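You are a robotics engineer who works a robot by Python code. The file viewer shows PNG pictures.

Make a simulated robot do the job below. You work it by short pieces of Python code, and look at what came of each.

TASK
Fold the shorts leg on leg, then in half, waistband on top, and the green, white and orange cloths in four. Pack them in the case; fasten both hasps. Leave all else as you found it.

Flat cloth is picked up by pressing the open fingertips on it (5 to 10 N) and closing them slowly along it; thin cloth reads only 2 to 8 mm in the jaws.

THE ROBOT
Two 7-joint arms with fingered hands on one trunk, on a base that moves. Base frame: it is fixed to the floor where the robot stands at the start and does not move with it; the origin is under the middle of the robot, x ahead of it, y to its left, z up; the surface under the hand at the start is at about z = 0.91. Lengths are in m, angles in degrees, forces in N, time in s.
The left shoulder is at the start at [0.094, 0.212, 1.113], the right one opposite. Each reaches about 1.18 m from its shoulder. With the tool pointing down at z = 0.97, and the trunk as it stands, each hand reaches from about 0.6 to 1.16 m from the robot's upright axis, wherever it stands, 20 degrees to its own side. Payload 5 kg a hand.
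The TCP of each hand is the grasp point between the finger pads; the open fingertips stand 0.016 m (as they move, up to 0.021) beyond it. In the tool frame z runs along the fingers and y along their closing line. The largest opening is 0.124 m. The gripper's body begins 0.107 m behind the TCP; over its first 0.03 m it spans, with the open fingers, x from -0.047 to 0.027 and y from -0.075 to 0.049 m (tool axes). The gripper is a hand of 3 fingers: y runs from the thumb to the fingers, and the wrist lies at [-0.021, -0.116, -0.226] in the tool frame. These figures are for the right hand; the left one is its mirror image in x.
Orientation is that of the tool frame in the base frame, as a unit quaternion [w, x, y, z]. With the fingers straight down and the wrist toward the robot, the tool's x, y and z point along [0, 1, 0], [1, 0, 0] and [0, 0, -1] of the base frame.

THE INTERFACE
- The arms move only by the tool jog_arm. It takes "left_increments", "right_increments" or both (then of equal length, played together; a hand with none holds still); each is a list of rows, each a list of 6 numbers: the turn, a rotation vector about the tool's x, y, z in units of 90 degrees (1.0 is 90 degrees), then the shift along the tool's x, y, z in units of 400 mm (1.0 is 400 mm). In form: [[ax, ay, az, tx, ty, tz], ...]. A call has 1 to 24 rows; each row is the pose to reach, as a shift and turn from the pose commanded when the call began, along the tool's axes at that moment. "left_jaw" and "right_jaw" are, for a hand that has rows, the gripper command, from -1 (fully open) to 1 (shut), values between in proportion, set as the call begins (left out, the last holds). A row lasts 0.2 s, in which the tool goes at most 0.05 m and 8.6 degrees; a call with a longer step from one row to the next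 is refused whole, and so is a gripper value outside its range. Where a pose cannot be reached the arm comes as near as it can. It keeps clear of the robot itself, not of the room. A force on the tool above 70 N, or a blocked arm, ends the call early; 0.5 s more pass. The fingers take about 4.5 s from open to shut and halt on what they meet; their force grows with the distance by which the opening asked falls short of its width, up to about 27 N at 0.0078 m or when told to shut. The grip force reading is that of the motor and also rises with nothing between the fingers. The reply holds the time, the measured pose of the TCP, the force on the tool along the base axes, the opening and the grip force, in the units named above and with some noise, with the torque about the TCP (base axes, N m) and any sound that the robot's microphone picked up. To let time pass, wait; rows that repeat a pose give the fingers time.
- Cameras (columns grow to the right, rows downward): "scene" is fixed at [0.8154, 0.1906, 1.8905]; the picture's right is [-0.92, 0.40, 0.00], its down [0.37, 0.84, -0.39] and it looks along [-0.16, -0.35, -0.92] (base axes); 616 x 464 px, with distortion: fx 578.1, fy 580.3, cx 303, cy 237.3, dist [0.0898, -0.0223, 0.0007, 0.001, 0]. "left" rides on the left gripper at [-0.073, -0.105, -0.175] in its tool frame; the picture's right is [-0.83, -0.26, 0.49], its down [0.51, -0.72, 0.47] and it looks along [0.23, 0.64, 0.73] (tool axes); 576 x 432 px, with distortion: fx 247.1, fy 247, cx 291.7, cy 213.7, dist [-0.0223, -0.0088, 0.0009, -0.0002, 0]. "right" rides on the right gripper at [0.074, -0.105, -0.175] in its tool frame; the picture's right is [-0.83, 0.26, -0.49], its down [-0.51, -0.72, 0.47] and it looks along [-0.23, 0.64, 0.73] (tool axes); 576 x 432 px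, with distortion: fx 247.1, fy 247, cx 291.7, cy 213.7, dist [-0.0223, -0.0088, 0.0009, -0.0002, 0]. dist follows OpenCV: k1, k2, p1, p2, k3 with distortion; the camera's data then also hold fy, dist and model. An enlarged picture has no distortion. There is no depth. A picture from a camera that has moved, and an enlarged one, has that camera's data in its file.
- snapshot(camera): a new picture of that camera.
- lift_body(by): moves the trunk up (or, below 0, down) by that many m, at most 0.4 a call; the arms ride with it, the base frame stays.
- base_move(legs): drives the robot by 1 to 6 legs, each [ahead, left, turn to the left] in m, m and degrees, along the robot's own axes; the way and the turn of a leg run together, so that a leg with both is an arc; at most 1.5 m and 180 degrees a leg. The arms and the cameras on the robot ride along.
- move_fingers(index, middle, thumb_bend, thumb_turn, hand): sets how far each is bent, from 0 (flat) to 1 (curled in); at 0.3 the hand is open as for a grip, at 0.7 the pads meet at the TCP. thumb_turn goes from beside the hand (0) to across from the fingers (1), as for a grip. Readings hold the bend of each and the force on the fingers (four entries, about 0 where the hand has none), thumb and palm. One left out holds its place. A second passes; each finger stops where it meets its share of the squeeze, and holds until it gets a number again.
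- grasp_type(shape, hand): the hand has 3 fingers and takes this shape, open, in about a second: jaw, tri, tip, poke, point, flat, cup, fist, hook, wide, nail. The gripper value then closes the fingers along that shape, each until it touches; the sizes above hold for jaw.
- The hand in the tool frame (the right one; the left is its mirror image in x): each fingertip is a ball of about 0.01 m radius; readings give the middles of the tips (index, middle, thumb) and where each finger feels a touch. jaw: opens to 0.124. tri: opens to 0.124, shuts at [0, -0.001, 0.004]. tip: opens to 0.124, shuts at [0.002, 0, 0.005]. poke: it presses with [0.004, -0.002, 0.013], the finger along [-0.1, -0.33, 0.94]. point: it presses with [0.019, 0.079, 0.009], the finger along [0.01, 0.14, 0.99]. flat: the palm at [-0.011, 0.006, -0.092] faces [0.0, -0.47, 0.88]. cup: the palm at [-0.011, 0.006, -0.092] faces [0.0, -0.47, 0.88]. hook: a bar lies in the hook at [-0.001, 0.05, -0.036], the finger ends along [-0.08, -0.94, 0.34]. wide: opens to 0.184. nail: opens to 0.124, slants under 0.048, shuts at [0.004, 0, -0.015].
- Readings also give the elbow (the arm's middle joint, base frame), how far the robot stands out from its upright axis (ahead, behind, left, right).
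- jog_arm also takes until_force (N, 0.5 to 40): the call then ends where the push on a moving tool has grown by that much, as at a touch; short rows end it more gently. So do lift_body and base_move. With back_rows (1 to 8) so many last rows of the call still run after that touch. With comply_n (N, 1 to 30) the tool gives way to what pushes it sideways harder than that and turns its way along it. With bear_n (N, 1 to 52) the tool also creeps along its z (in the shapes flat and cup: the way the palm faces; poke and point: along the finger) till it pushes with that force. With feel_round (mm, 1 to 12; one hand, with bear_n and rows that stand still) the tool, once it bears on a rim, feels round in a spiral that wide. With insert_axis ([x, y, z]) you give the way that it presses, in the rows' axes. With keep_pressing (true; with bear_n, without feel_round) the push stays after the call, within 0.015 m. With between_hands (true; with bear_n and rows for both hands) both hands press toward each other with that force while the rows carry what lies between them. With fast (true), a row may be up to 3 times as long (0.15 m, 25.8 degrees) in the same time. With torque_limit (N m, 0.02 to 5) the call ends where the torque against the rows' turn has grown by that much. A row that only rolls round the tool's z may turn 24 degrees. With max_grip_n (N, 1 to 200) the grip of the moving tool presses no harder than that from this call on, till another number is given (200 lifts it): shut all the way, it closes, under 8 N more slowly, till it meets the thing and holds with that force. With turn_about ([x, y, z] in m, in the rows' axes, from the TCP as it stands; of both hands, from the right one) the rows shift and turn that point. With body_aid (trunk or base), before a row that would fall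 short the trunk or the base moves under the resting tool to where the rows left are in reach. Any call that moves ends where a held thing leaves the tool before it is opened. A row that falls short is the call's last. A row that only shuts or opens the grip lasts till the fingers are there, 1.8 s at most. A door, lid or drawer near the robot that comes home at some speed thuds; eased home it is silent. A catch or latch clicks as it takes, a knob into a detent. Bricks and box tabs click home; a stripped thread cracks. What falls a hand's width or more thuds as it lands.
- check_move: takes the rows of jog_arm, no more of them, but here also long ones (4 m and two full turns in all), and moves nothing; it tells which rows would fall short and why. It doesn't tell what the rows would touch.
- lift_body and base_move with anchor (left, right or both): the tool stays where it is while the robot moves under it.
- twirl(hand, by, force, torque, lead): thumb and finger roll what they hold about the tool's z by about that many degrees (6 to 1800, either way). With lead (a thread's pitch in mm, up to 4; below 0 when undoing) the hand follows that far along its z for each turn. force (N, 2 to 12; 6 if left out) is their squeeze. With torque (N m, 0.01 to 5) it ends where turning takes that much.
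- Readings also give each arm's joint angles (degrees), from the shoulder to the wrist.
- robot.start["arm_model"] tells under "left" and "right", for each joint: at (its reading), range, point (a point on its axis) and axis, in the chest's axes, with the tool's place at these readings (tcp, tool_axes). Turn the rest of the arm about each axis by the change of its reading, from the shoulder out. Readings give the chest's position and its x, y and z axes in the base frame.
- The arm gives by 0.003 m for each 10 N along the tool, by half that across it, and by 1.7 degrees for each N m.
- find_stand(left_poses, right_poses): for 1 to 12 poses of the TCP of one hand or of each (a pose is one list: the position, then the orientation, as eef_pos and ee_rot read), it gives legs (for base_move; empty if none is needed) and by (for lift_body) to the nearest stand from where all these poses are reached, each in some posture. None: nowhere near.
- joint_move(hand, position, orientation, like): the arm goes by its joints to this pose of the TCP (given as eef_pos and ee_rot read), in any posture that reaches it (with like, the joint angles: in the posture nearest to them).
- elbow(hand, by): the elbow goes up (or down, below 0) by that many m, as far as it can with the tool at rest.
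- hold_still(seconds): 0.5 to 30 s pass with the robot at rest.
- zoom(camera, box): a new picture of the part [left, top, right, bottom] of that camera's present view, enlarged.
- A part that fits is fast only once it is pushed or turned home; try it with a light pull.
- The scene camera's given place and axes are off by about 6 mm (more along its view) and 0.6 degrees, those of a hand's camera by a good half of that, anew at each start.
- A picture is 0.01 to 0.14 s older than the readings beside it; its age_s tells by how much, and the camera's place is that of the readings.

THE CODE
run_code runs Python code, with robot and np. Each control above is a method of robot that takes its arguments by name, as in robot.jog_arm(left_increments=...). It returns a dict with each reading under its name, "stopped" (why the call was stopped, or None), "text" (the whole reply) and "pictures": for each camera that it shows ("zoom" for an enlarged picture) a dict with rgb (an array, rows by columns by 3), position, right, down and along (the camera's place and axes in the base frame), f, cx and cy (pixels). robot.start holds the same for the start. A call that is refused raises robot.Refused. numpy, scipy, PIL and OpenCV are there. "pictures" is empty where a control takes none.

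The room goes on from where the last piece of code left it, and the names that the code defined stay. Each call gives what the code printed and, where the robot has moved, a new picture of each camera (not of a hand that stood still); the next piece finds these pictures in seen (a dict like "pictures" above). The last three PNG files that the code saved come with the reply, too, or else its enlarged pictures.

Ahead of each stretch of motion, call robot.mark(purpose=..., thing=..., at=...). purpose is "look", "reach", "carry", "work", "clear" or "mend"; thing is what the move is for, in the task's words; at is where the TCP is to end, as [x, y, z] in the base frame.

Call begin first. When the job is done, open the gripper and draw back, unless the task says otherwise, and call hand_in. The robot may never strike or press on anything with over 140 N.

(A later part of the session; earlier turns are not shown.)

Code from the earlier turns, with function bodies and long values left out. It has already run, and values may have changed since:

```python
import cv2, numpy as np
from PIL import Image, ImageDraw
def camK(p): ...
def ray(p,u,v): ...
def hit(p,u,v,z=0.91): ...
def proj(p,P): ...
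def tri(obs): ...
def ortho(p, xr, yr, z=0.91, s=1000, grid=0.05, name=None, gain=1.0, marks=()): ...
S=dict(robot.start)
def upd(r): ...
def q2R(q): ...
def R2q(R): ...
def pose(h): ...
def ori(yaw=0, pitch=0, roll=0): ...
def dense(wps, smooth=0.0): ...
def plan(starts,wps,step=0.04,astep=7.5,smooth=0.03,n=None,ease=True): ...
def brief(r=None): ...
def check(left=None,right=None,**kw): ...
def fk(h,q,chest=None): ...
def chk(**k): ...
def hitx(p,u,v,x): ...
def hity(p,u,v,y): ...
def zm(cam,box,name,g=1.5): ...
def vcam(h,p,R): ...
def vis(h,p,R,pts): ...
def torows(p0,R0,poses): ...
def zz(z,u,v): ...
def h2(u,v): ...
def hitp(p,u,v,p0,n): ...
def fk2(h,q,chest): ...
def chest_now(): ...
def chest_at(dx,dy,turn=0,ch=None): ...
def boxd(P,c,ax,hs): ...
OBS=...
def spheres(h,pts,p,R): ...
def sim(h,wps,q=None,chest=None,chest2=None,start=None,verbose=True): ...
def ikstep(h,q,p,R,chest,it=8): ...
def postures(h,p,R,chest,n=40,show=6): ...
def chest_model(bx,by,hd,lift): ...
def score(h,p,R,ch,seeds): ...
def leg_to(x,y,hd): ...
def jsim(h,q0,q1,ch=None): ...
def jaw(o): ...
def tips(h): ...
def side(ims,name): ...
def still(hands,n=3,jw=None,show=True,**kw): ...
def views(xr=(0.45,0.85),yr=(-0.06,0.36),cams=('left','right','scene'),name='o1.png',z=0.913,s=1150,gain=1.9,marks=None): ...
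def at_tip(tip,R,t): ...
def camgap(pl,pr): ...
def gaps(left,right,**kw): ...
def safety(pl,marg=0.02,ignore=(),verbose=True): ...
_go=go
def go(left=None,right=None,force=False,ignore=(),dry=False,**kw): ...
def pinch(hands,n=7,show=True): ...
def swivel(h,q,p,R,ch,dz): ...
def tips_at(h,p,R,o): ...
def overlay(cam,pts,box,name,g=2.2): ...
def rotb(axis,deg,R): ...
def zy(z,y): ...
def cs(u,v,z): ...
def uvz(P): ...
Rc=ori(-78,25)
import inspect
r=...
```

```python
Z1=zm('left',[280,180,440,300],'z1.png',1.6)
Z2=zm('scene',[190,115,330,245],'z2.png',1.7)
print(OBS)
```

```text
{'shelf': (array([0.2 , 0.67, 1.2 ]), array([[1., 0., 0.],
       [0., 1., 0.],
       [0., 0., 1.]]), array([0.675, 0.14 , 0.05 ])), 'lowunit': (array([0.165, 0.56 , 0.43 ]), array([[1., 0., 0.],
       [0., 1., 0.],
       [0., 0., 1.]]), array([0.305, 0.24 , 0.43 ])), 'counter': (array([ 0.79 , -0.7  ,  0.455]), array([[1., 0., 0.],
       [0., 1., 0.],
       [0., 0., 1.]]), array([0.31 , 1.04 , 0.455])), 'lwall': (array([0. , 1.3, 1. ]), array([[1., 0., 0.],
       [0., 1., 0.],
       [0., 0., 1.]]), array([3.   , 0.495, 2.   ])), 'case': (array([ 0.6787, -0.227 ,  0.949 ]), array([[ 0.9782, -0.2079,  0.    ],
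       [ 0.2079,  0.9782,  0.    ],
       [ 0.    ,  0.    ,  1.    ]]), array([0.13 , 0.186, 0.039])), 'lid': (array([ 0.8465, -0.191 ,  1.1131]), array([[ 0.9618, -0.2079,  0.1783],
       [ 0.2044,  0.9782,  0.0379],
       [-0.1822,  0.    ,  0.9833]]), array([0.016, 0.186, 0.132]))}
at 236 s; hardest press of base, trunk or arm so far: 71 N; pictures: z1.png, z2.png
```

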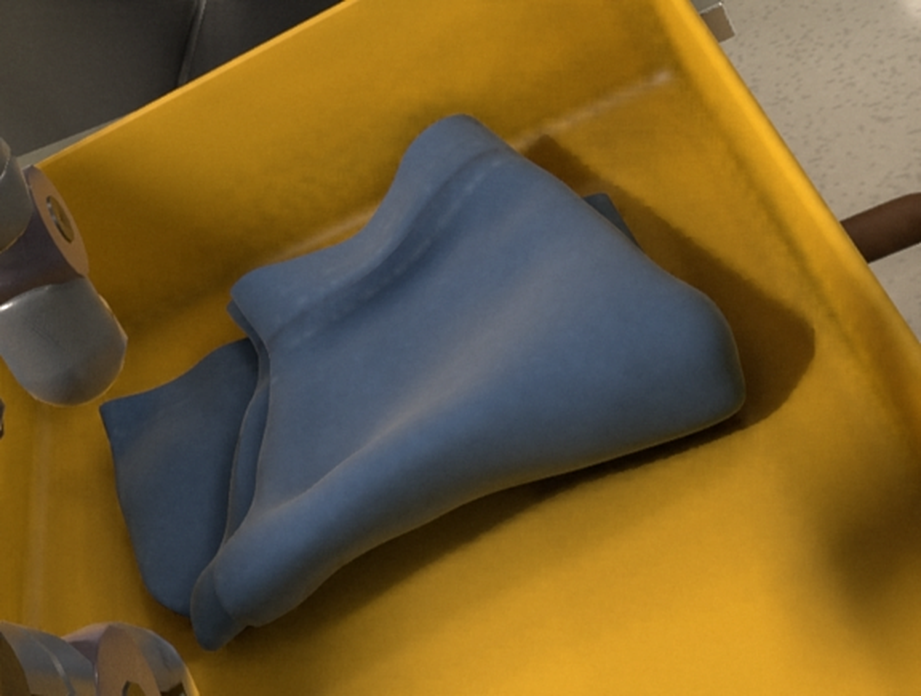

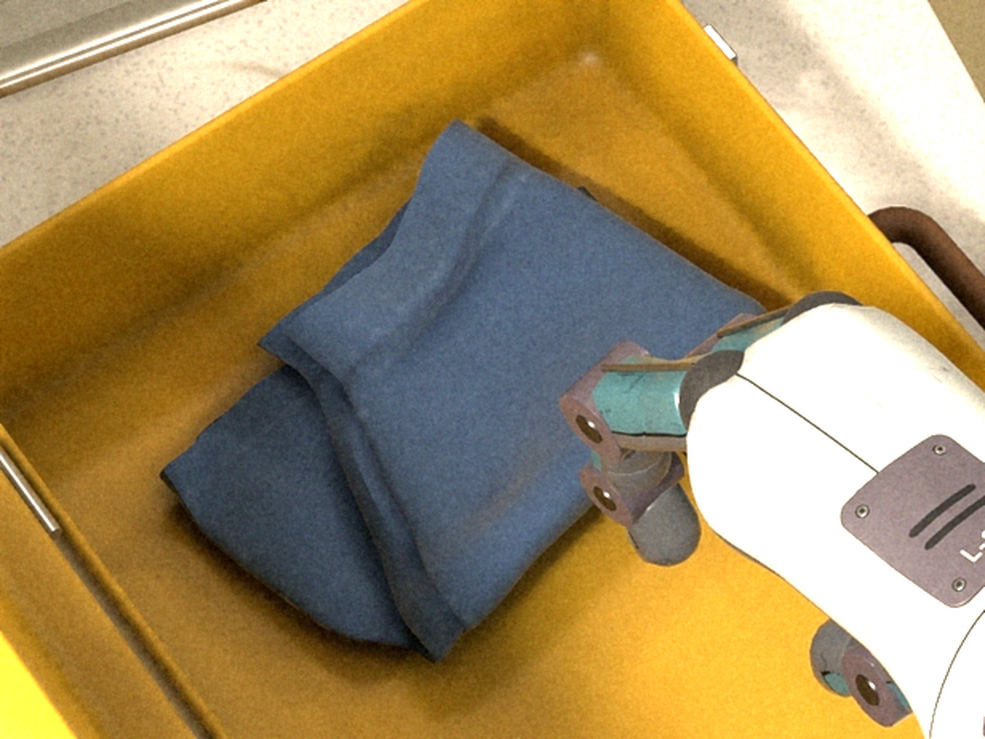

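```python
Zo=zm('scene',[85,345,245,464],'z1.png',1.8)
r=robot.snapshot(camera='right');Pr=r['pictures']['right']
Image.fromarray(np.clip(Pr['rgb']*1.5,0,255).astype(np.uint8)).resize((1152,864),Image.LANCZOS).save('z2.png')
print({k:v for k,v in S.items() if k not in('text','pictures')})
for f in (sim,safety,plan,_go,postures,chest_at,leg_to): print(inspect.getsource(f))
```

```text
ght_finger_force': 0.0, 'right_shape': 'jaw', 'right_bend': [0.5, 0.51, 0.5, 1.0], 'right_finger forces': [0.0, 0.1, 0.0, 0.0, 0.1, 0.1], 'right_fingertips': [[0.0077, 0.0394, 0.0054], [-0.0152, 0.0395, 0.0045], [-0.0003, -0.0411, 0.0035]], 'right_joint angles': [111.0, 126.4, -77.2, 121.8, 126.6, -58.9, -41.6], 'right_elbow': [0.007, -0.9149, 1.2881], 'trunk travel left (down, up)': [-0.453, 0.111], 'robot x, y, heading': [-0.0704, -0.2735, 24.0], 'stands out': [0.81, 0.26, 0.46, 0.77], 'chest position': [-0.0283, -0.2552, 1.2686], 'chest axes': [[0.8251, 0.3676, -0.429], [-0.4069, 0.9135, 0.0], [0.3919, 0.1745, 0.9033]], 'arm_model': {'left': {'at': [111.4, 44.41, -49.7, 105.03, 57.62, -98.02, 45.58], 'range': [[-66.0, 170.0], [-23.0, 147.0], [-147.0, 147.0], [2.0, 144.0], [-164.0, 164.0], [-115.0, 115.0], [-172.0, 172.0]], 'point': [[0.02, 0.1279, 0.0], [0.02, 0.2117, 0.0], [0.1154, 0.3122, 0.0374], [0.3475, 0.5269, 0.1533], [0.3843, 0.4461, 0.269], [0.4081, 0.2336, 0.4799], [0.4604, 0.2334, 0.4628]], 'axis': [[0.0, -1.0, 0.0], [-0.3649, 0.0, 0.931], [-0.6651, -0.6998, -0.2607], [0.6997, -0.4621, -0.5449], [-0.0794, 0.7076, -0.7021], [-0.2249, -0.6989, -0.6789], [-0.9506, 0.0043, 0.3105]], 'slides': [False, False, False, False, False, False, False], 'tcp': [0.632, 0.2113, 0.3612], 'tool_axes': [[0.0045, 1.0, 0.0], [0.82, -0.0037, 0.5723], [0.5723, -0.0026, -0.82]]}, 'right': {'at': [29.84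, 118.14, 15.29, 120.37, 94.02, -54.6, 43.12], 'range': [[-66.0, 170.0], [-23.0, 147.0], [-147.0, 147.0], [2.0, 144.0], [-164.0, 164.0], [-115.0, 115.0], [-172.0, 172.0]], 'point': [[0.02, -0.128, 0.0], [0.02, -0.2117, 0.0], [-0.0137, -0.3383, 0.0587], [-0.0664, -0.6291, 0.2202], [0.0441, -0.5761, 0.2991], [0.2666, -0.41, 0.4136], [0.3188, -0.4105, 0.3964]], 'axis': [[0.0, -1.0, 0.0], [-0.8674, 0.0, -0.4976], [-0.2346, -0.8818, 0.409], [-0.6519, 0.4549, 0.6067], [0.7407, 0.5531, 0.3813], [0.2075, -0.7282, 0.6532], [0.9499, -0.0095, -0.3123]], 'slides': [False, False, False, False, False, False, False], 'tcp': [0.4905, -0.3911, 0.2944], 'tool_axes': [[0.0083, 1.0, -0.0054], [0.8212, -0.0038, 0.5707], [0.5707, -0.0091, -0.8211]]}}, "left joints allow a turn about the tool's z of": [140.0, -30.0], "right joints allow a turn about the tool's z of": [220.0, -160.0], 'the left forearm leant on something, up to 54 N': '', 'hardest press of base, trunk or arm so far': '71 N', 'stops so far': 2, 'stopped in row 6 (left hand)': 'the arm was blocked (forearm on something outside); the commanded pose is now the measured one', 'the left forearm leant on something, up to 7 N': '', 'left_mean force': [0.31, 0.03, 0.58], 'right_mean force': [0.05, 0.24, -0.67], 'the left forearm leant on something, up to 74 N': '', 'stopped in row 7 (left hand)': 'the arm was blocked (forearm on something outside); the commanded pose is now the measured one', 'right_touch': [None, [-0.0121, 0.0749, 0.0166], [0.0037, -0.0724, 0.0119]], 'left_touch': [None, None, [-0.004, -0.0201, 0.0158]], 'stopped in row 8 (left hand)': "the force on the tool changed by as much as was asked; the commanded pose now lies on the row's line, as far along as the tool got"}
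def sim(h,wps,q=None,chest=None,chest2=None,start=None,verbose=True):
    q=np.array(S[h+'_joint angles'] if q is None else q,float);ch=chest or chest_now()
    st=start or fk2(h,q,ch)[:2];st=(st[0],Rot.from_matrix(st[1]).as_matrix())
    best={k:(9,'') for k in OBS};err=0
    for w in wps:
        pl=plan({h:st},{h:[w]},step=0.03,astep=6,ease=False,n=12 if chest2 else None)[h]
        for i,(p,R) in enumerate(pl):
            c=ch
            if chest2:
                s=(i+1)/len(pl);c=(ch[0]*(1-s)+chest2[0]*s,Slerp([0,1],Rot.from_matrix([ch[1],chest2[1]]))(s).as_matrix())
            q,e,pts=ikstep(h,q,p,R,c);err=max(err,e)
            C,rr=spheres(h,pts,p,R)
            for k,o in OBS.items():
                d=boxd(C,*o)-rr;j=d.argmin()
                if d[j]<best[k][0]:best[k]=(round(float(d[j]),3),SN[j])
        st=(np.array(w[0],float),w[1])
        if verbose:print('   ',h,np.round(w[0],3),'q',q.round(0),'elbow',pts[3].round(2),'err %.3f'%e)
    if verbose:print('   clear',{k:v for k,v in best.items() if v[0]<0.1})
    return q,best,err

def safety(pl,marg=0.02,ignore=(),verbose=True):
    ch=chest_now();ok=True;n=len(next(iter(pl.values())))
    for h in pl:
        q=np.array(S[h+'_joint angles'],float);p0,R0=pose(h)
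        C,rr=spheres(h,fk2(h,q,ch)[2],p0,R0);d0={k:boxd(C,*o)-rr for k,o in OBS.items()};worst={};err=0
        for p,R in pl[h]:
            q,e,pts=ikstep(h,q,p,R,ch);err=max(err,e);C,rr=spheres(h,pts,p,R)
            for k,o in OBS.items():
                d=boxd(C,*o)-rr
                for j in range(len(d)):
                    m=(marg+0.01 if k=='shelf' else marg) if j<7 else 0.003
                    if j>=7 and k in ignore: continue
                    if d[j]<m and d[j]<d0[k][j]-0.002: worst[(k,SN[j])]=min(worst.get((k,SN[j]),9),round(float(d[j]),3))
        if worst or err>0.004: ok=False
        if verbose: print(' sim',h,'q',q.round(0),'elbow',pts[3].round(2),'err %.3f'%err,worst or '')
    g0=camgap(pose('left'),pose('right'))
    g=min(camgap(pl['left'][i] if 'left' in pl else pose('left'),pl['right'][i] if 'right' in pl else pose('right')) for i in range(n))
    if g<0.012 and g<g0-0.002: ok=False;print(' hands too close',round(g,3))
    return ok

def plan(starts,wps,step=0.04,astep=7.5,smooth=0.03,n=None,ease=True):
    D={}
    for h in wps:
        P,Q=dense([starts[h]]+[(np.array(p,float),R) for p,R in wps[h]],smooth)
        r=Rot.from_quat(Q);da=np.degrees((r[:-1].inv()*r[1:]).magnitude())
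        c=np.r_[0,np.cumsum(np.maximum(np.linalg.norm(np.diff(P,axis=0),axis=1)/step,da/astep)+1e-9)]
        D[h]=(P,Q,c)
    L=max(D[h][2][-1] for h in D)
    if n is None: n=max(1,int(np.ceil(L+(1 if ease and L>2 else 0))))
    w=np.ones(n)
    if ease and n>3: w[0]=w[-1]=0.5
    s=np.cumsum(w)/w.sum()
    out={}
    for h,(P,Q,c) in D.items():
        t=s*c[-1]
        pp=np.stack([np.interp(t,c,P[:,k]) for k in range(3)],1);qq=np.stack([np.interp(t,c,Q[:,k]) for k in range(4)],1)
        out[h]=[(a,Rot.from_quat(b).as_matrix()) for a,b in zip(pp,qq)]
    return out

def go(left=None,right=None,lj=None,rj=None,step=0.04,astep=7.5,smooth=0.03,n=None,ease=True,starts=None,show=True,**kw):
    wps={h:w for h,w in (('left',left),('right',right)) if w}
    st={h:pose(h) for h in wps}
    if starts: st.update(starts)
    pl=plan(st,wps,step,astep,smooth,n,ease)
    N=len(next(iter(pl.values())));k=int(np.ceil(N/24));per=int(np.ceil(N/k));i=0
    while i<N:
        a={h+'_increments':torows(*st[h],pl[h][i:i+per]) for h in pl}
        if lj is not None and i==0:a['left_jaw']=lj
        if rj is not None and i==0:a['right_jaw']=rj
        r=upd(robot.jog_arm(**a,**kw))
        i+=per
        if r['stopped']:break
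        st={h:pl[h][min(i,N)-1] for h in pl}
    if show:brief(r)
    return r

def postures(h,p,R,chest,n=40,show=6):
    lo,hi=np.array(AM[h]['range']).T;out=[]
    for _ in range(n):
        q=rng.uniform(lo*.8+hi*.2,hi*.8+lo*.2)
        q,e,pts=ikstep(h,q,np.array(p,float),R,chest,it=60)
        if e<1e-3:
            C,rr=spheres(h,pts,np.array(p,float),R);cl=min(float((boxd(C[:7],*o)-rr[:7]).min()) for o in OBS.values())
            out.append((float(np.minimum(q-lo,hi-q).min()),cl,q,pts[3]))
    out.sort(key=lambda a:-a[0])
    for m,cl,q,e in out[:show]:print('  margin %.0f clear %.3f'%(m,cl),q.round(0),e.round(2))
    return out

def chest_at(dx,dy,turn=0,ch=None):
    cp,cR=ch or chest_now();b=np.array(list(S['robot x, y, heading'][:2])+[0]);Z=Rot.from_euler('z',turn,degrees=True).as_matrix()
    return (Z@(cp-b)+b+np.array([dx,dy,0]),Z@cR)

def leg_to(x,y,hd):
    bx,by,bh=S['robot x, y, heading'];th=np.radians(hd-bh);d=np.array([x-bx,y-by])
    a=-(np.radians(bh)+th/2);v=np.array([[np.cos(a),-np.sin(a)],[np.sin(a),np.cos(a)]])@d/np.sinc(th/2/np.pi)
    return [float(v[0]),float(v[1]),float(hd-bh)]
at 236 s; hardest press of base, trunk or arm so far: 71 N; pictures: z1.png, z2.png
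```

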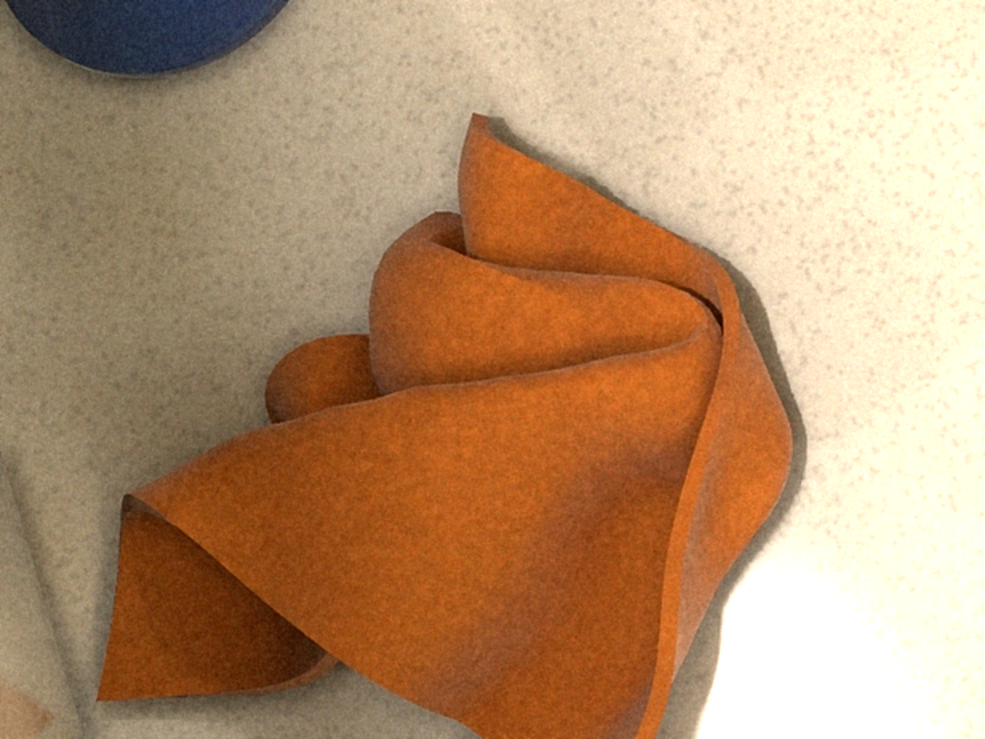

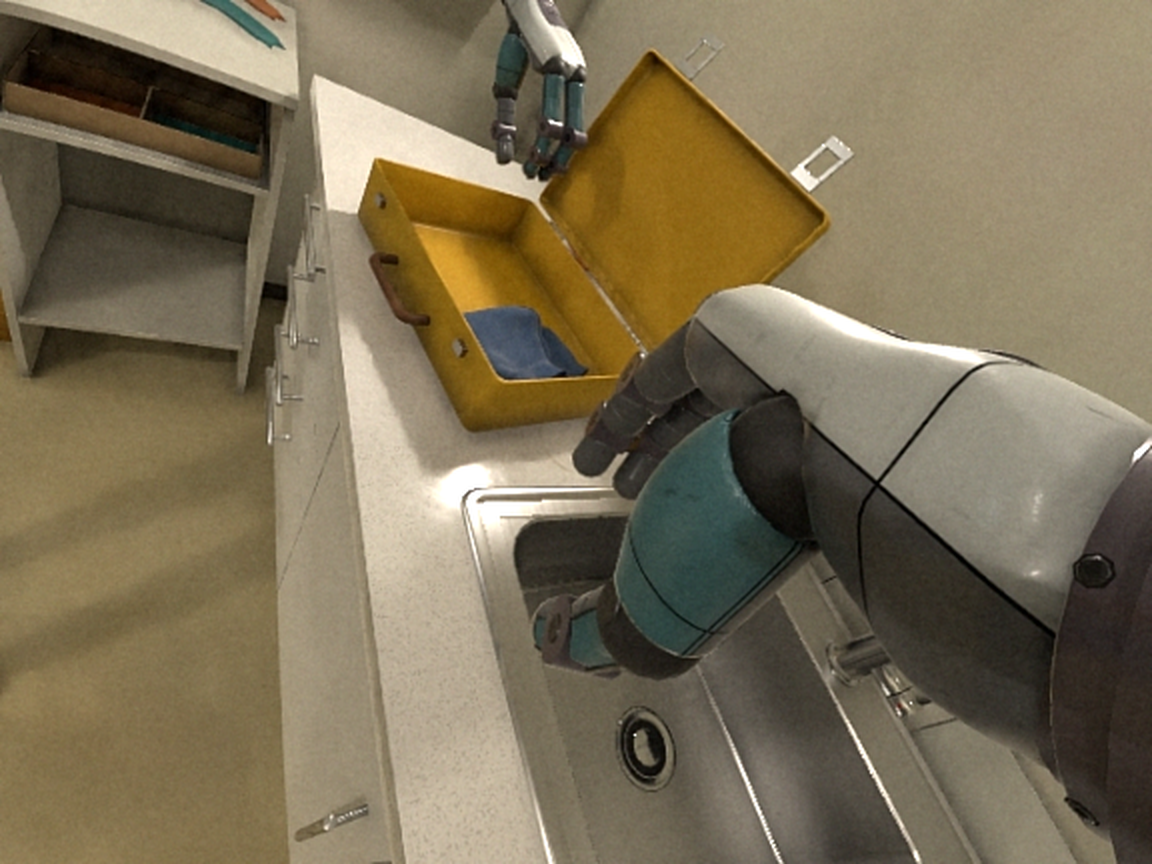

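```python
for u,v in ((480,115),(720,270),(725,330),(680,520),(650,735),(98,700),(125,495)):
    print((u,v),[np.round(hit(Zo,u/1.6,v/1.6,z),3) for z in (0.915,0.95)])
for R,p in ((ori(-10,30),(0.84,0.10,1.06)),(ori(-15,45),(0.975,0.085,0.95)),(ori(-10,30),(0.925,0.04,0.95))):
    sim('left',[((0.67,0.03,1.09),ori(-40,25)),((0.84,0.10,1.06),ori(-10,30)),(p,R)])
```

```text
(480, 115) [array([ 0.954, -0.072,  0.915]), array([ 0.949, -0.062,  0.95 ])]
(720, 270) [array([ 0.908, -0.007,  0.915]), array([ 0.905, -0.   ,  0.95 ])]
(725, 330) [array([0.912, 0.008, 0.915]), array([0.909, 0.014, 0.95 ])]
(680, 520) [array([0.939, 0.048, 0.915]), array([0.935, 0.053, 0.95 ])]
(650, 735) [array([0.964, 0.094, 0.915]), array([0.958, 0.097, 0.95 ])]
(98, 700) [array([1.089, 0.03 , 0.915]), array([1.079, 0.036, 0.95 ])]
(125, 495) [array([ 1.069, -0.015,  0.915]), array([ 1.059, -0.008,  0.95 ])]
    left [0.67 0.03 1.09] q [114.  42. -89.  96. 107. -29. -20.] elbow [0.13 0.37 1.25] err 0.000
    left [0.84 0.1  1.06] q [111.  29. -90.  77.  53. -24.  37.] elbow [0.22 0.31 1.23] err 0.000
    left [0.84 0.1  1.06] q [111.  29. -90.  77.  53. -24.  37.] elbow [0.22 0.31 1.22] err 0.000
   clear {'shelf': (0.078, 'elbow'), 'lid': (0.069, 'fing')}
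    left [0.67 0.03 1.09] q [114.  42. -89.  96. 107. -29. -20.] elbow [0.13 0.37 1.25] err 0.000
    left [0.84 0.1  1.06] q [111.  29. -90.  77.  53. -24.  37.] elbow [0.22 0.31 1.23] err 0.000
    left [0.975 0.085 0.95 ] q [ 106.    5. -113.   32.   57.   18.   45.] elbow [0.33 0.15 1.17] err 0.000
   clear {'shelf': (0.078, 'elbow'), 'counter': (0.033, 'thumb'), 'case': (0.059, 'cam'), 'lid': (0.056, 'cam')}
    left [0.67 0.03 1.09] q [114.  42. -89.  96. 107. -29. -20.] elbow [0.13 0.37 1.25] err 0.000
    left [0.84 0.1  1.06] q [111.  29. -90.  77.  53. -24.  37.] elbow [0.22 0.31 1.23] err 0.000
    left [0.925 0.04  0.95 ] q [104.  13. -92.  55.  52. -16.  33.] elbow [0.3  0.2  1.17] err 0.000
   clear {'shelf': (0.078, 'elbow'), 'counter': (0.053, 'thumb'), 'case': (0.04, 'cam'), 'lid': (0.02, 'cam')}
at 236 s; hardest press of base, trunk or arm so far: 71 N; pictures: none, as the robot has not moved
```

```python
robot.mark(purpose='reach',thing='orange cloth',at=[0.85,0.11,1.04])
r=go(left=[((0.67,0.03,1.09),ori(-40,25)),((0.85,0.11,1.04),ori(-15,33))],lj=jaw(0.045))
PL1=robot.snapshot(camera='left')['pictures']['left']
print(proj(PL1,np.array([0.98,0.05,0.93])))
u,v=np.ravel(proj(PL1,np.array([0.98,0.04,0.94])))[:2]
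Zl=zm('left',[int(u-110),int(v-85),int(u+110),min(432,int(v+80))],'z1.png',1.6)
```

```text
sim left q [111.  29. -95.  72.  68. -13.  22.] elbow [0.22 0.3  1.22] err 0.000 
t 239.5 stopped: None
  left [0.85   0.1096 1.0379] y [ 0.81 -0.21  0.55] z [ 0.53 -0.14 -0.84] F [0.0, 0.0, 0.8] open 0.0441 grip 0.1 ff [0.1, 0.0, 0.0, 0.0, 0.1, 0.1] j [113.3, 28.4, -98.4, 72.5, 65.7, -11.5, 26.8]
  right [ 0.5009 -0.6594  1.14  ] y [0.56 0.81 0.17] z [ 0.1   0.14 -0.98] F [0.4, 0.0, -0.4] open 0.0597 grip 0.2 ff [0.0, 0.0, 0.0, 0.0, 0.1, 0.0] j [111.0, 126.4, -76.9, 121.8, 126.7, -59.0, -41.5]
  | left joints allow a turn about the tool's z of: [0.0, -170.0]
  | hardest press of base, trunk or arm so far: 71 N
  | stops so far: 2
[[347.8215 260.3205]]
at 240 s; hardest press of base, trunk or arm so far: 71 N; pictures: scene, left, z1.png
```

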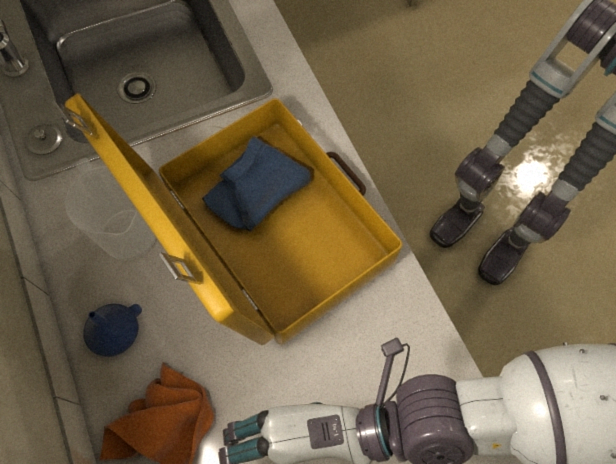

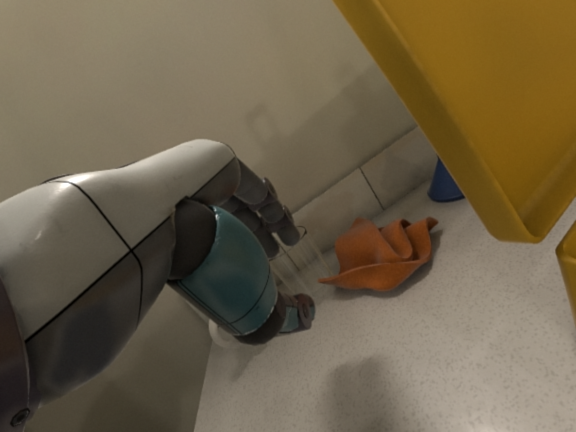

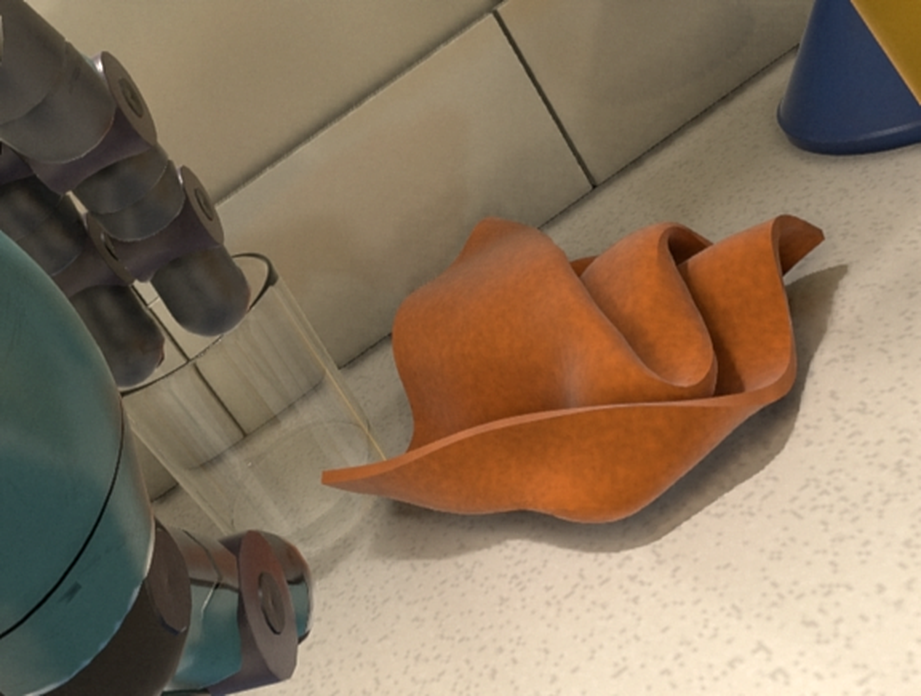

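```python
print('C1',tri([zz(Zl,822,238),zz(Zo,480,115)]))
print('ridge',tri([zz(Zl,492,220),zz(Zo,128,497)]))
def curve3(za,A,zb,B):
    # points A in picture za matched along polyline B in picture zb
    B=np.array(B,float);t=np.linspace(0,len(B)-1,400);Bi=np.stack([np.interp(t,range(len(B)),B[:,k]) for k in (0,1)],1);out=[]
    for a in A:
        best=None
        for b in Bi:
            P,e=tri([zz(za,*a),zz(zb,*b)])[:2];e=float(np.max(e))
            if best is None or e<best[1]:best=(P,e,b)
        print(a,np.round(best[0],3),round(best[1],4),best[2].round());out.append(best[0])
    return np.array(out)
L=curve3(Zl,[(322,478),(400,460),(480,428),(560,410),(660,402),(760,395)],Zo,[(480,115),(620,200),(720,270),(730,330),(700,430),(678,520),(668,640),(650,735),(610,860),(570,960)])
for u,v in ((305,480),(375,470),(240,510),(290,425),(320,545)):print((u,v),np.round(hit(*zz(Zl,u,v),0.911),3))
```

```text
C1 (array([ 0.952 , -0.0777,  0.9126]), [0.005624817639809107, 0.005624817639809129])
ridge (array([ 1.0619, -0.0141,  0.9368]), [0.0038872862335503364, 0.0038872862335502818])
(322, 478) [0.965 0.103 0.94 ] 0.0001 [639. 771.]
(400, 460) [0.949 0.078 0.939] 0.0001 [667. 644.]
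(480, 428) [0.937 0.051 0.939] 0.0001 [678. 521.]
(560, 410) [0.922 0.03  0.938] 0.0001 [705. 413.]
(660, 402) [0.909 0.006 0.93 ] 0.0001 [727. 310.]
(760, 395) [ 0.92  -0.026  0.902] 0.0 [664. 231.]
(305, 480) [1.02  0.112 0.911]
(375, 470) [0.997 0.087 0.911]
(240, 510) [1.03  0.142 0.911]
(290, 425) [1.065 0.106 0.911]
(320, 545) [0.978 0.119 0.911]
at 240 s; hardest press of base, trunk or arm so far: 71 N; pictures: none, as the robot has not moved
```

```python
Rg=ori(-26,20);pg=np.array([0.941,0.058,0.937])
print(np.round(tips_at('left',pg,Rg,0.036),3))
sim('left',[(pg+[-0.012,0.005,0.04],Rg),(pg,Rg)])
robot.mark(purpose='reach',thing='orange cloth',at=pg.tolist())
r=go(left=[(pg+[-0.012,0.004,0.036],Rg)],lj=jaw(0.036),step=0.03)
PL2=robot.snapshot(camera='left')['pictures']['left']
u,v=np.ravel(proj(PL2,np.array([0.95,0.06,0.945])))[:2]
Zl2=zm('left',[int(u-100),int(v-85),int(u+100),min(432,int(v+65))],'z1.png',1.7)
Zo2=zm('scene',[120,374,240,464],'z2.png',1.5)
```

```text
[[0.963 0.039 0.942]
 [0.973 0.059 0.942]
 [0.918 0.069 0.924]]
    left [0.929 0.063 0.977] q [107.   6. -83.  33. 114. -36. -41.] elbow [0.33 0.15 1.19] err 0.000
    left [0.941 0.058 0.937] q [104.  -1. -78.  20. 116. -38. -52.] elbow [0.35 0.1  1.17] err 0.000
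   clear {'counter': (0.052, 'thumb'), 'case': (0.086, 'cam'), 'lid': (0.052, 'cam')}
 sim left q [106.   6. -83.  33. 114. -36. -42.] elbow [0.33 0.15 1.19] err 0.000 
t 241.7 stopped: None
  left [0.9292 0.0616 0.9739] y [ 0.85 -0.41  0.34] z [ 0.31 -0.15 -0.94] F [0.2, 0.0, 0.7] open 0.0348 grip 0.1 ff [0.0, 0.0, 0.0, 0.1, 0.0, 0.0] j [105.5, 5.6, -80.7, 32.7, 111.8, -36.3, -41.6]
  right [ 0.5006 -0.6596  1.1401] y [0.56 0.81 0.17] z [ 0.1   0.14 -0.98] F [0.2, 0.5, -0.2] open 0.0597 grip 0.0 ff [0.0, 0.0, 0.1, 0.1, 0.0, 0.0] j [111.0, 126.4, -77.1, 121.8, 126.6, -58.9, -41.6]
  | left joints allow a turn about the tool's z of: [10.0, -10.0]
  | hardest press of base, trunk or arm so far: 71 N
  | stops so far: 2
at 242 s; hardest press of base, trunk or arm so far: 71 N; pictures: scene, left, z1.png, z2.png
```

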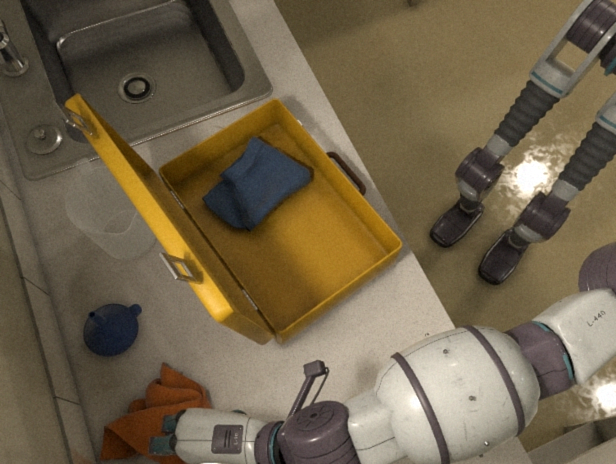

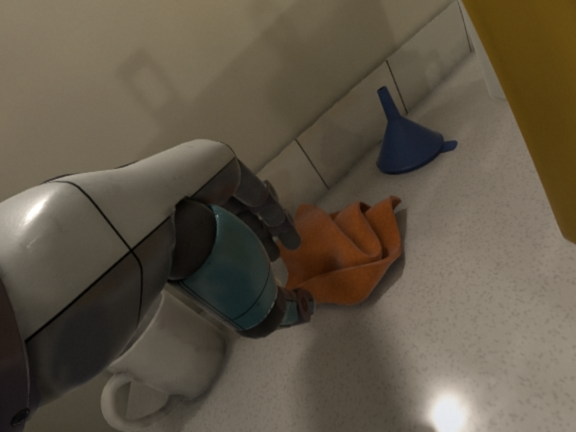

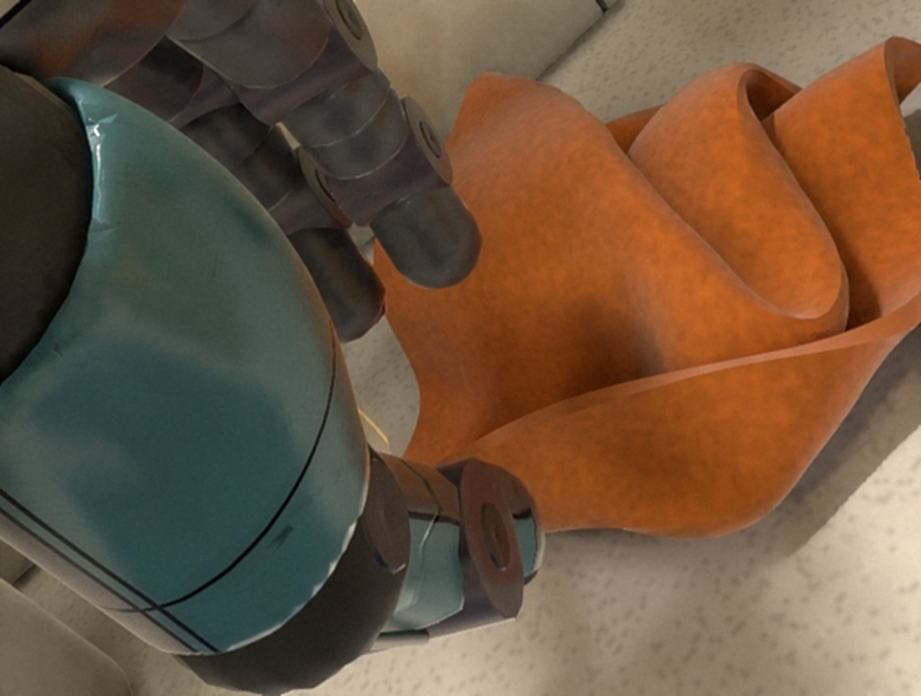

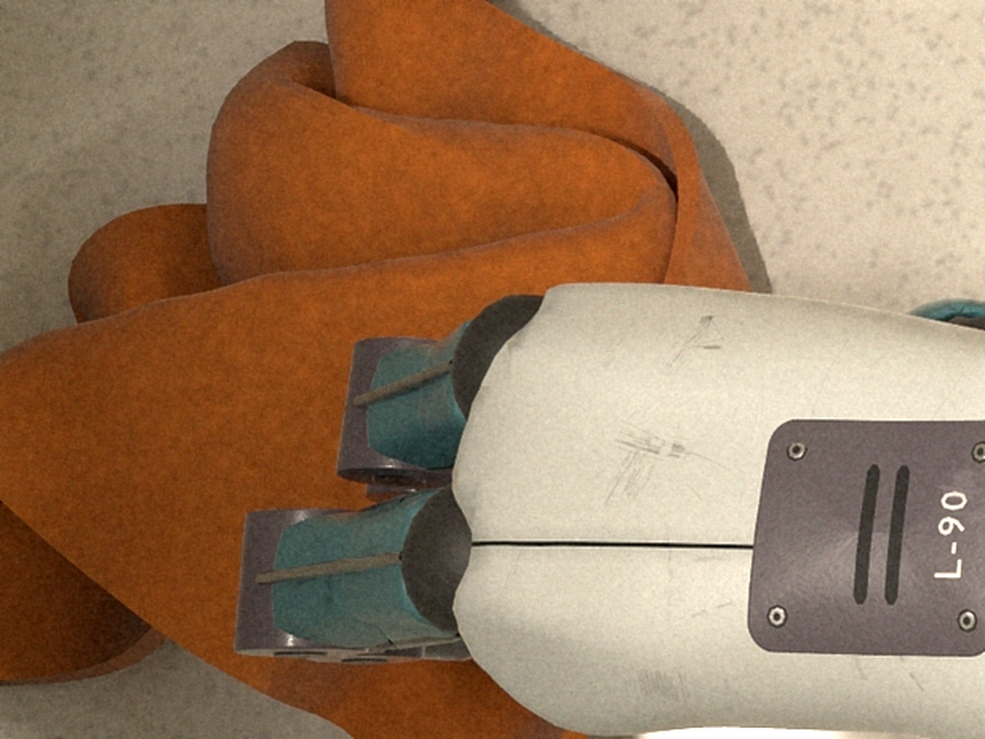

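```python
r=go(left=[(pg+[-0.002,0,0],Rg)],step=0.02,show=False);print(S['left_ft_force'],S['left_eef_pos'])
r=go(left=[(pg+[-0.003,0.001,-0.006],Rg)],lj=1,n=7,ease=False)
Zl2=zm('left',[230,190,430,340],'z1.png',1.7)
```

```text
sim left q [103.  -0. -76.  22. 114. -38. -51.] elbow [0.35 0.1  1.17] err 0.000 
[0.1, 0.2, 0.9] [0.9386, 0.0587, 0.9375]
 sim left q [102.  -1. -73.  21. 111. -38. -52.] elbow [0.35 0.1  1.16] err 0.000 
t 244.7 stopped: None
  left [0.9383 0.0585 0.9302] y [ 0.84 -0.42  0.34] z [ 0.3  -0.15 -0.94] F [0.0, -0.1, 0.7] open 0.0 grip 26.7 ff [0.0, 0.1, 0.0, 0.0, 0.0, 0.1] j [102.9, -0.8, -75.1, 20.2, 113.8, -38.3, -52.8]
  right [ 0.5008 -0.6595  1.1399] y [0.56 0.81 0.17] z [ 0.1   0.14 -0.98] F [-0.1, 0.4, -0.8] open 0.0597 grip 0.2 ff [0.0, 0.0, 0.0, 0.0, 0.0, 0.0] j [111.0, 126.4, -77.1, 121.8, 126.6, -58.9, -41.6]
  | left joints allow a turn about the tool's z of: [0.0, 0.0]
  | hardest press of base, trunk or arm so far: 71 N
  | stops so far: 2
at 245 s; hardest press of base, trunk or arm so far: 71 N; pictures: scene, left, z1.png
```

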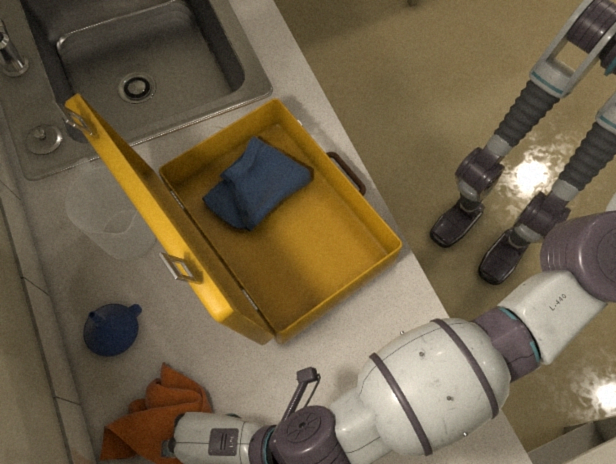

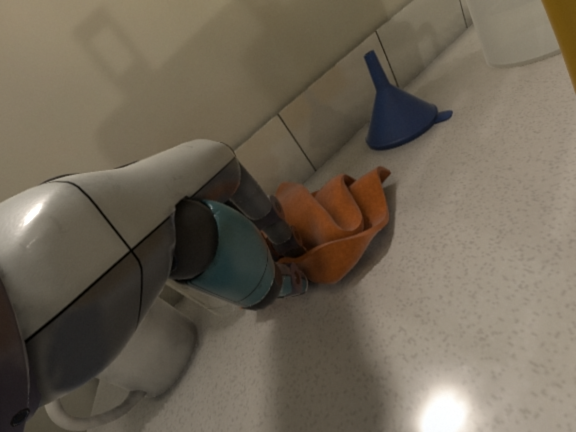

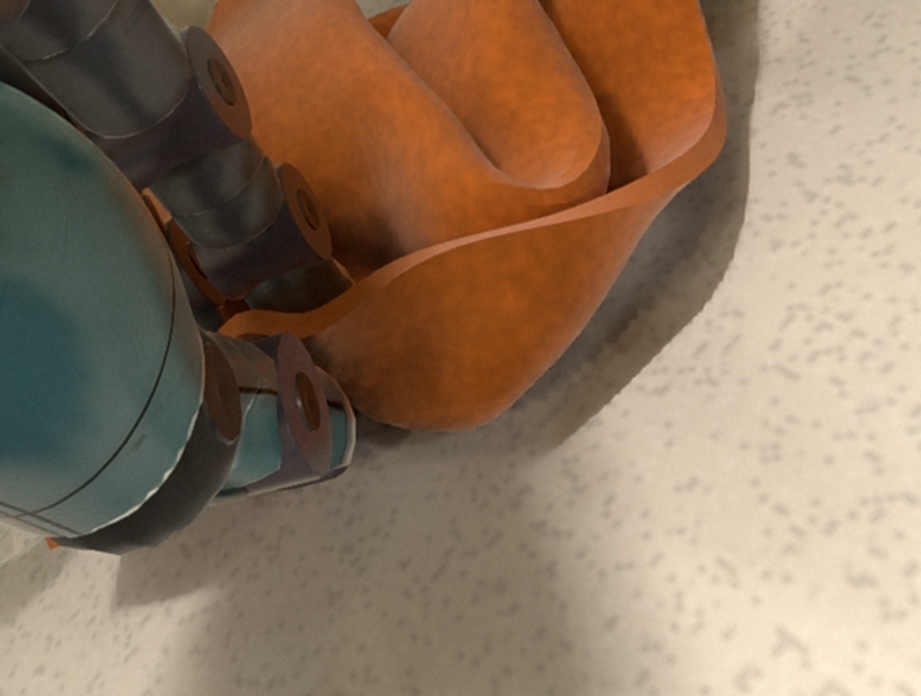

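```python
wl=[((0.90,0.06,0.97),Rg),((0.80,0.13,1.09),ori(-10,22)),((0.71,0.22,1.17),ori(0,22))]
wr=[((0.52,-0.40,1.13),ori(50,15)),((0.59,-0.04,1.09),ori(40,28))]
print(go(left=wl,right=wr,dry=True))
sim('left',wl);sim('right',wr);
```

```text
sim left q [123.  46. -91.  93.  65. -41.  37.] elbow [0.1  0.38 1.3 ] err 0.000 
 sim right q [ 95.  49. -70. 131.  24. -71.  67.] elbow [ 0.51 -0.62  1.15] err 0.000 
True
    left [0.9  0.06 0.97] q [105.  12. -83.  46. 106. -33. -32.] elbow [0.3  0.2  1.18] err 0.000
    left [0.8  0.13 1.09] q [120.  32. -97.  80.  71. -29.  27.] elbow [0.2  0.32 1.29] err 0.000
    left [0.71 0.22 1.17] q [124.  46. -93.  93.  65. -40.  37.] elbow [0.1  0.38 1.31] err 0.000
   clear {'shelf': (0.077, 'elbow'), 'counter': (0.065, 'thumb'), 'case': (0.098, 'cam'), 'lid': (0.062, 'cam')}
    right [ 0.52 -0.4   1.13] q [ 99. 107. -66. 142.  87. -40.  15.] elbow [ 0.17 -0.91  1.3 ] err 0.000
    right [ 0.59 -0.04  1.09] q [ 95.  49. -70. 131.  24. -71.  67.] elbow [ 0.51 -0.62  1.15] err 0.000
   clear {}
at 245 s; hardest press of base, trunk or arm so far: 71 N; pictures: none, as the robot has not moved
```

```python
robot.mark(purpose='work',thing='orange cloth',at=[0.71,0.22,1.17])
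r=go(left=wl,right=wr,rj=jaw(0.06))
Pn={c:robot.snapshot(camera=c)['pictures'][c] for c in ('left','right','scene')}
def zat(cam,P,w,name,g=1.6):
    pic=robot.snapshot(camera=cam)['pictures'][cam];H,W=pic['rgb'].shape[:2]
    u,v=np.ravel(proj(pic,np.array(P,float)))[:2];h=w*0.75
    l=int(np.clip(u-w/2,0,W-w));t=int(np.clip(v-h/2,0,H-h))
    return zm(cam,[l,t,int(l+w),int(t+h)],name,g)
Zr=zat('right',(0.72,0.18,1.04),300,'z1.png');Zl=zat('left',(0.72,0.18,1.05),300,'z2.png');Zs=zat('scene',(0.72,0.16,1.05),220,'z3.png',1.3)
```

```text
sim left q [123.  46. -91.  93.  65. -41.  37.] elbow [0.1  0.38 1.3 ] err 0.000 
 sim right q [ 95.  49. -70. 131.  24. -71.  67.] elbow [ 0.51 -0.62  1.15] err 0.000 
t 248.7 stopped: None
  left [0.7107 0.2194 1.1708] y [ 0.93 -0.    0.37] z [ 0.37  0.   -0.93] F [0.2, 0.2, 0.2] open 0.0 grip 26.6 ff [0.1, 0.0, 0.0, 0.0, 0.0, 0.0] j [132.8, 44.5, -105.9, 92.6, 67.6, -34.0, 41.3]
  right [ 0.5902 -0.0405  1.0883] y [0.68 0.57 0.47] z [ 0.36  0.3  -0.88] F [-0.4, 0.1, -0.2] open 0.0597 grip 0.0 ff [0.1, 0.0, 0.0, 0.0, 0.0, 0.1] j [94.6, 49.2, -70.3, 131.1, 23.9, -71.4, 66.9]
  | left joints allow a turn about the tool's z of: [10.0, -160.0]
  | right joints allow a turn about the tool's z of: [50.0, -240.0]
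  | hardest press of base, trunk or arm so far: 71 N
  | stops so far: 2
at 250 s; hardest press of base, trunk or arm so far: 71 N; pictures: scene, right, left, z1.png, z2.png, z3.png
```

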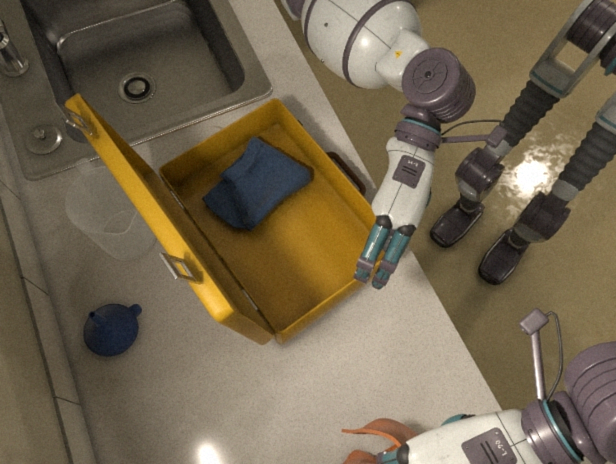

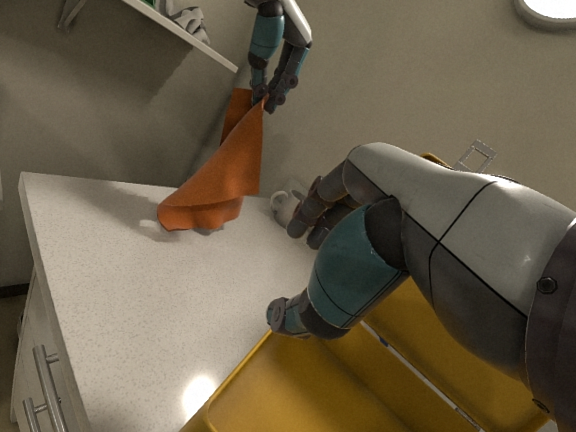

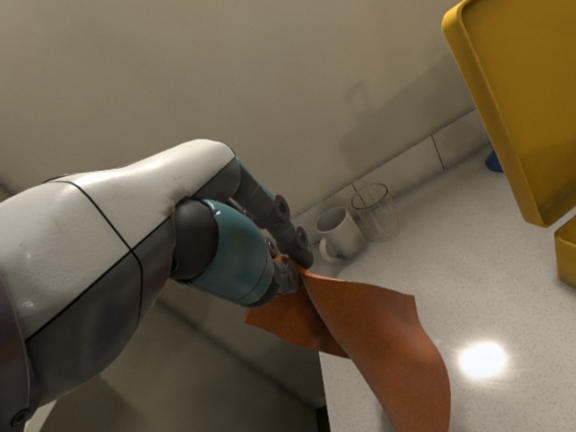

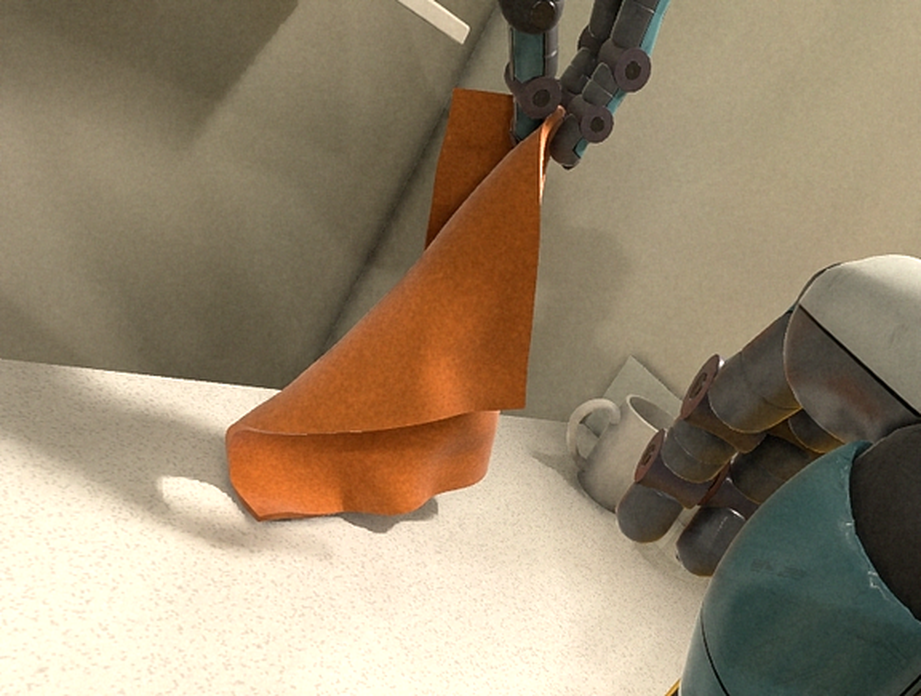

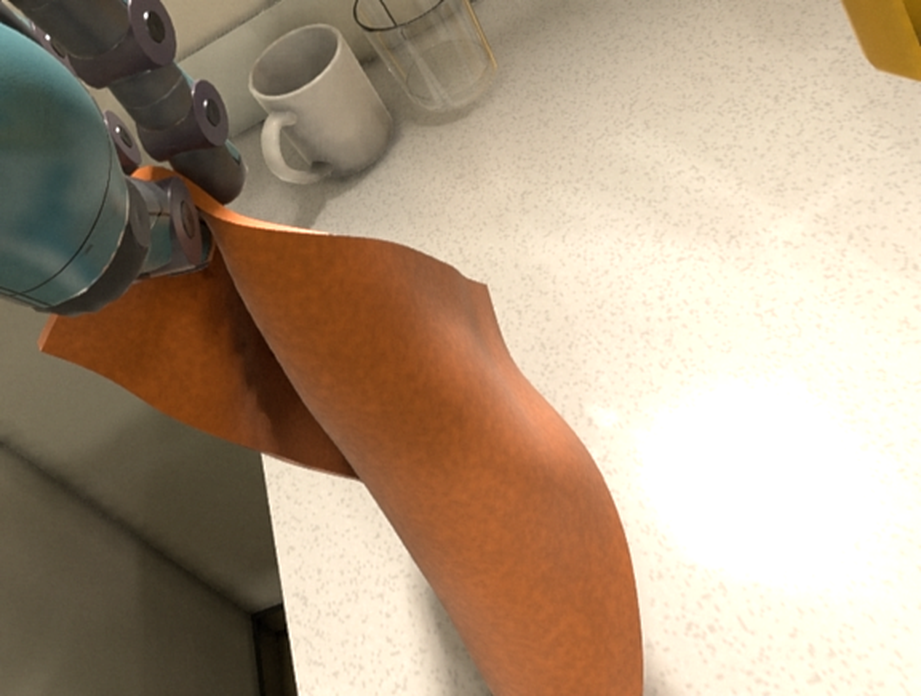

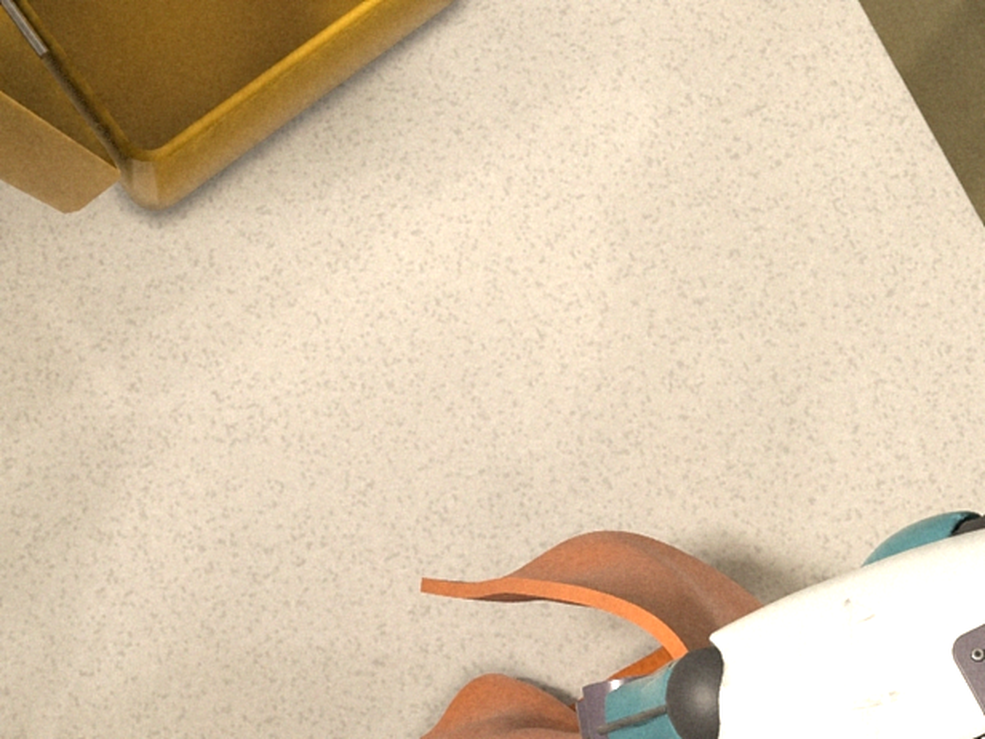

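```python
C1,e=tri([zz(Zr,525,408),zz(Zl,487,285),zz(Zs,422,583)]);print('C1',C1,e)
print('C1 r+s',tri([zz(Zr,525,408),zz(Zs,422,583)]))
C2,e=tri([zz(Zr,455,89),zz(Zl,42,348)]);print('C2',C2,e)
print('edge');E=curve3(Zr,[(530,330),(538,260),(542,190),(553,120)],Zs,[(422,583),(470,590),(510,583),(560,590),(610,603),(650,622),(682,650)])
print('hem');H=curve3(Zr,[(490,410),(440,420),(380,430),(300,436)],Zl,[(487,285),(500,335),(520,375),(560,420),(600,470),(625,540),(640,620),(645,690)])
print(np.linalg.norm(C1-pose('left')[0]),np.linalg.norm(C2-pose('left')[0]))
```

```text
C1 [0.7414 0.1507 1.032 ] [0.005835305537396202, 0.0074157381884204085, 0.003839320329881553]
C1 r+s (array([0.7402, 0.1459, 1.033 ]), [0.0026772810455383757, 0.002677281045538586])
C2 [0.703  0.2809 1.1527] [0.004224045054210403, 0.004224045054210223]
edge
(530, 330) [0.726 0.159 1.076] 0.0 [483. 588.]
(538, 260) [0.713 0.168 1.112] 0.0 [551. 589.]
(542, 190) [0.702 0.18  1.143] 0.0 [617. 606.]
(553, 120) [0.698 0.194 1.174] 0.0 [669. 639.]
hem
(490, 410) [0.738 0.162 1.017] 0.0001 [495. 316.]
(440, 420) [0.704 0.162 1.006] 0.0 [546. 404.]
(380, 430) [0.666 0.16  0.998] 0.0 [618. 520.]
(300, 436) [0.636 0.176 0.979] 0.0 [643. 667.]
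0.15790008169641684 0.06458553631339803
at 250 s; hardest press of base, trunk or arm so far: 71 N; pictures: none, as the robot has not moved
```

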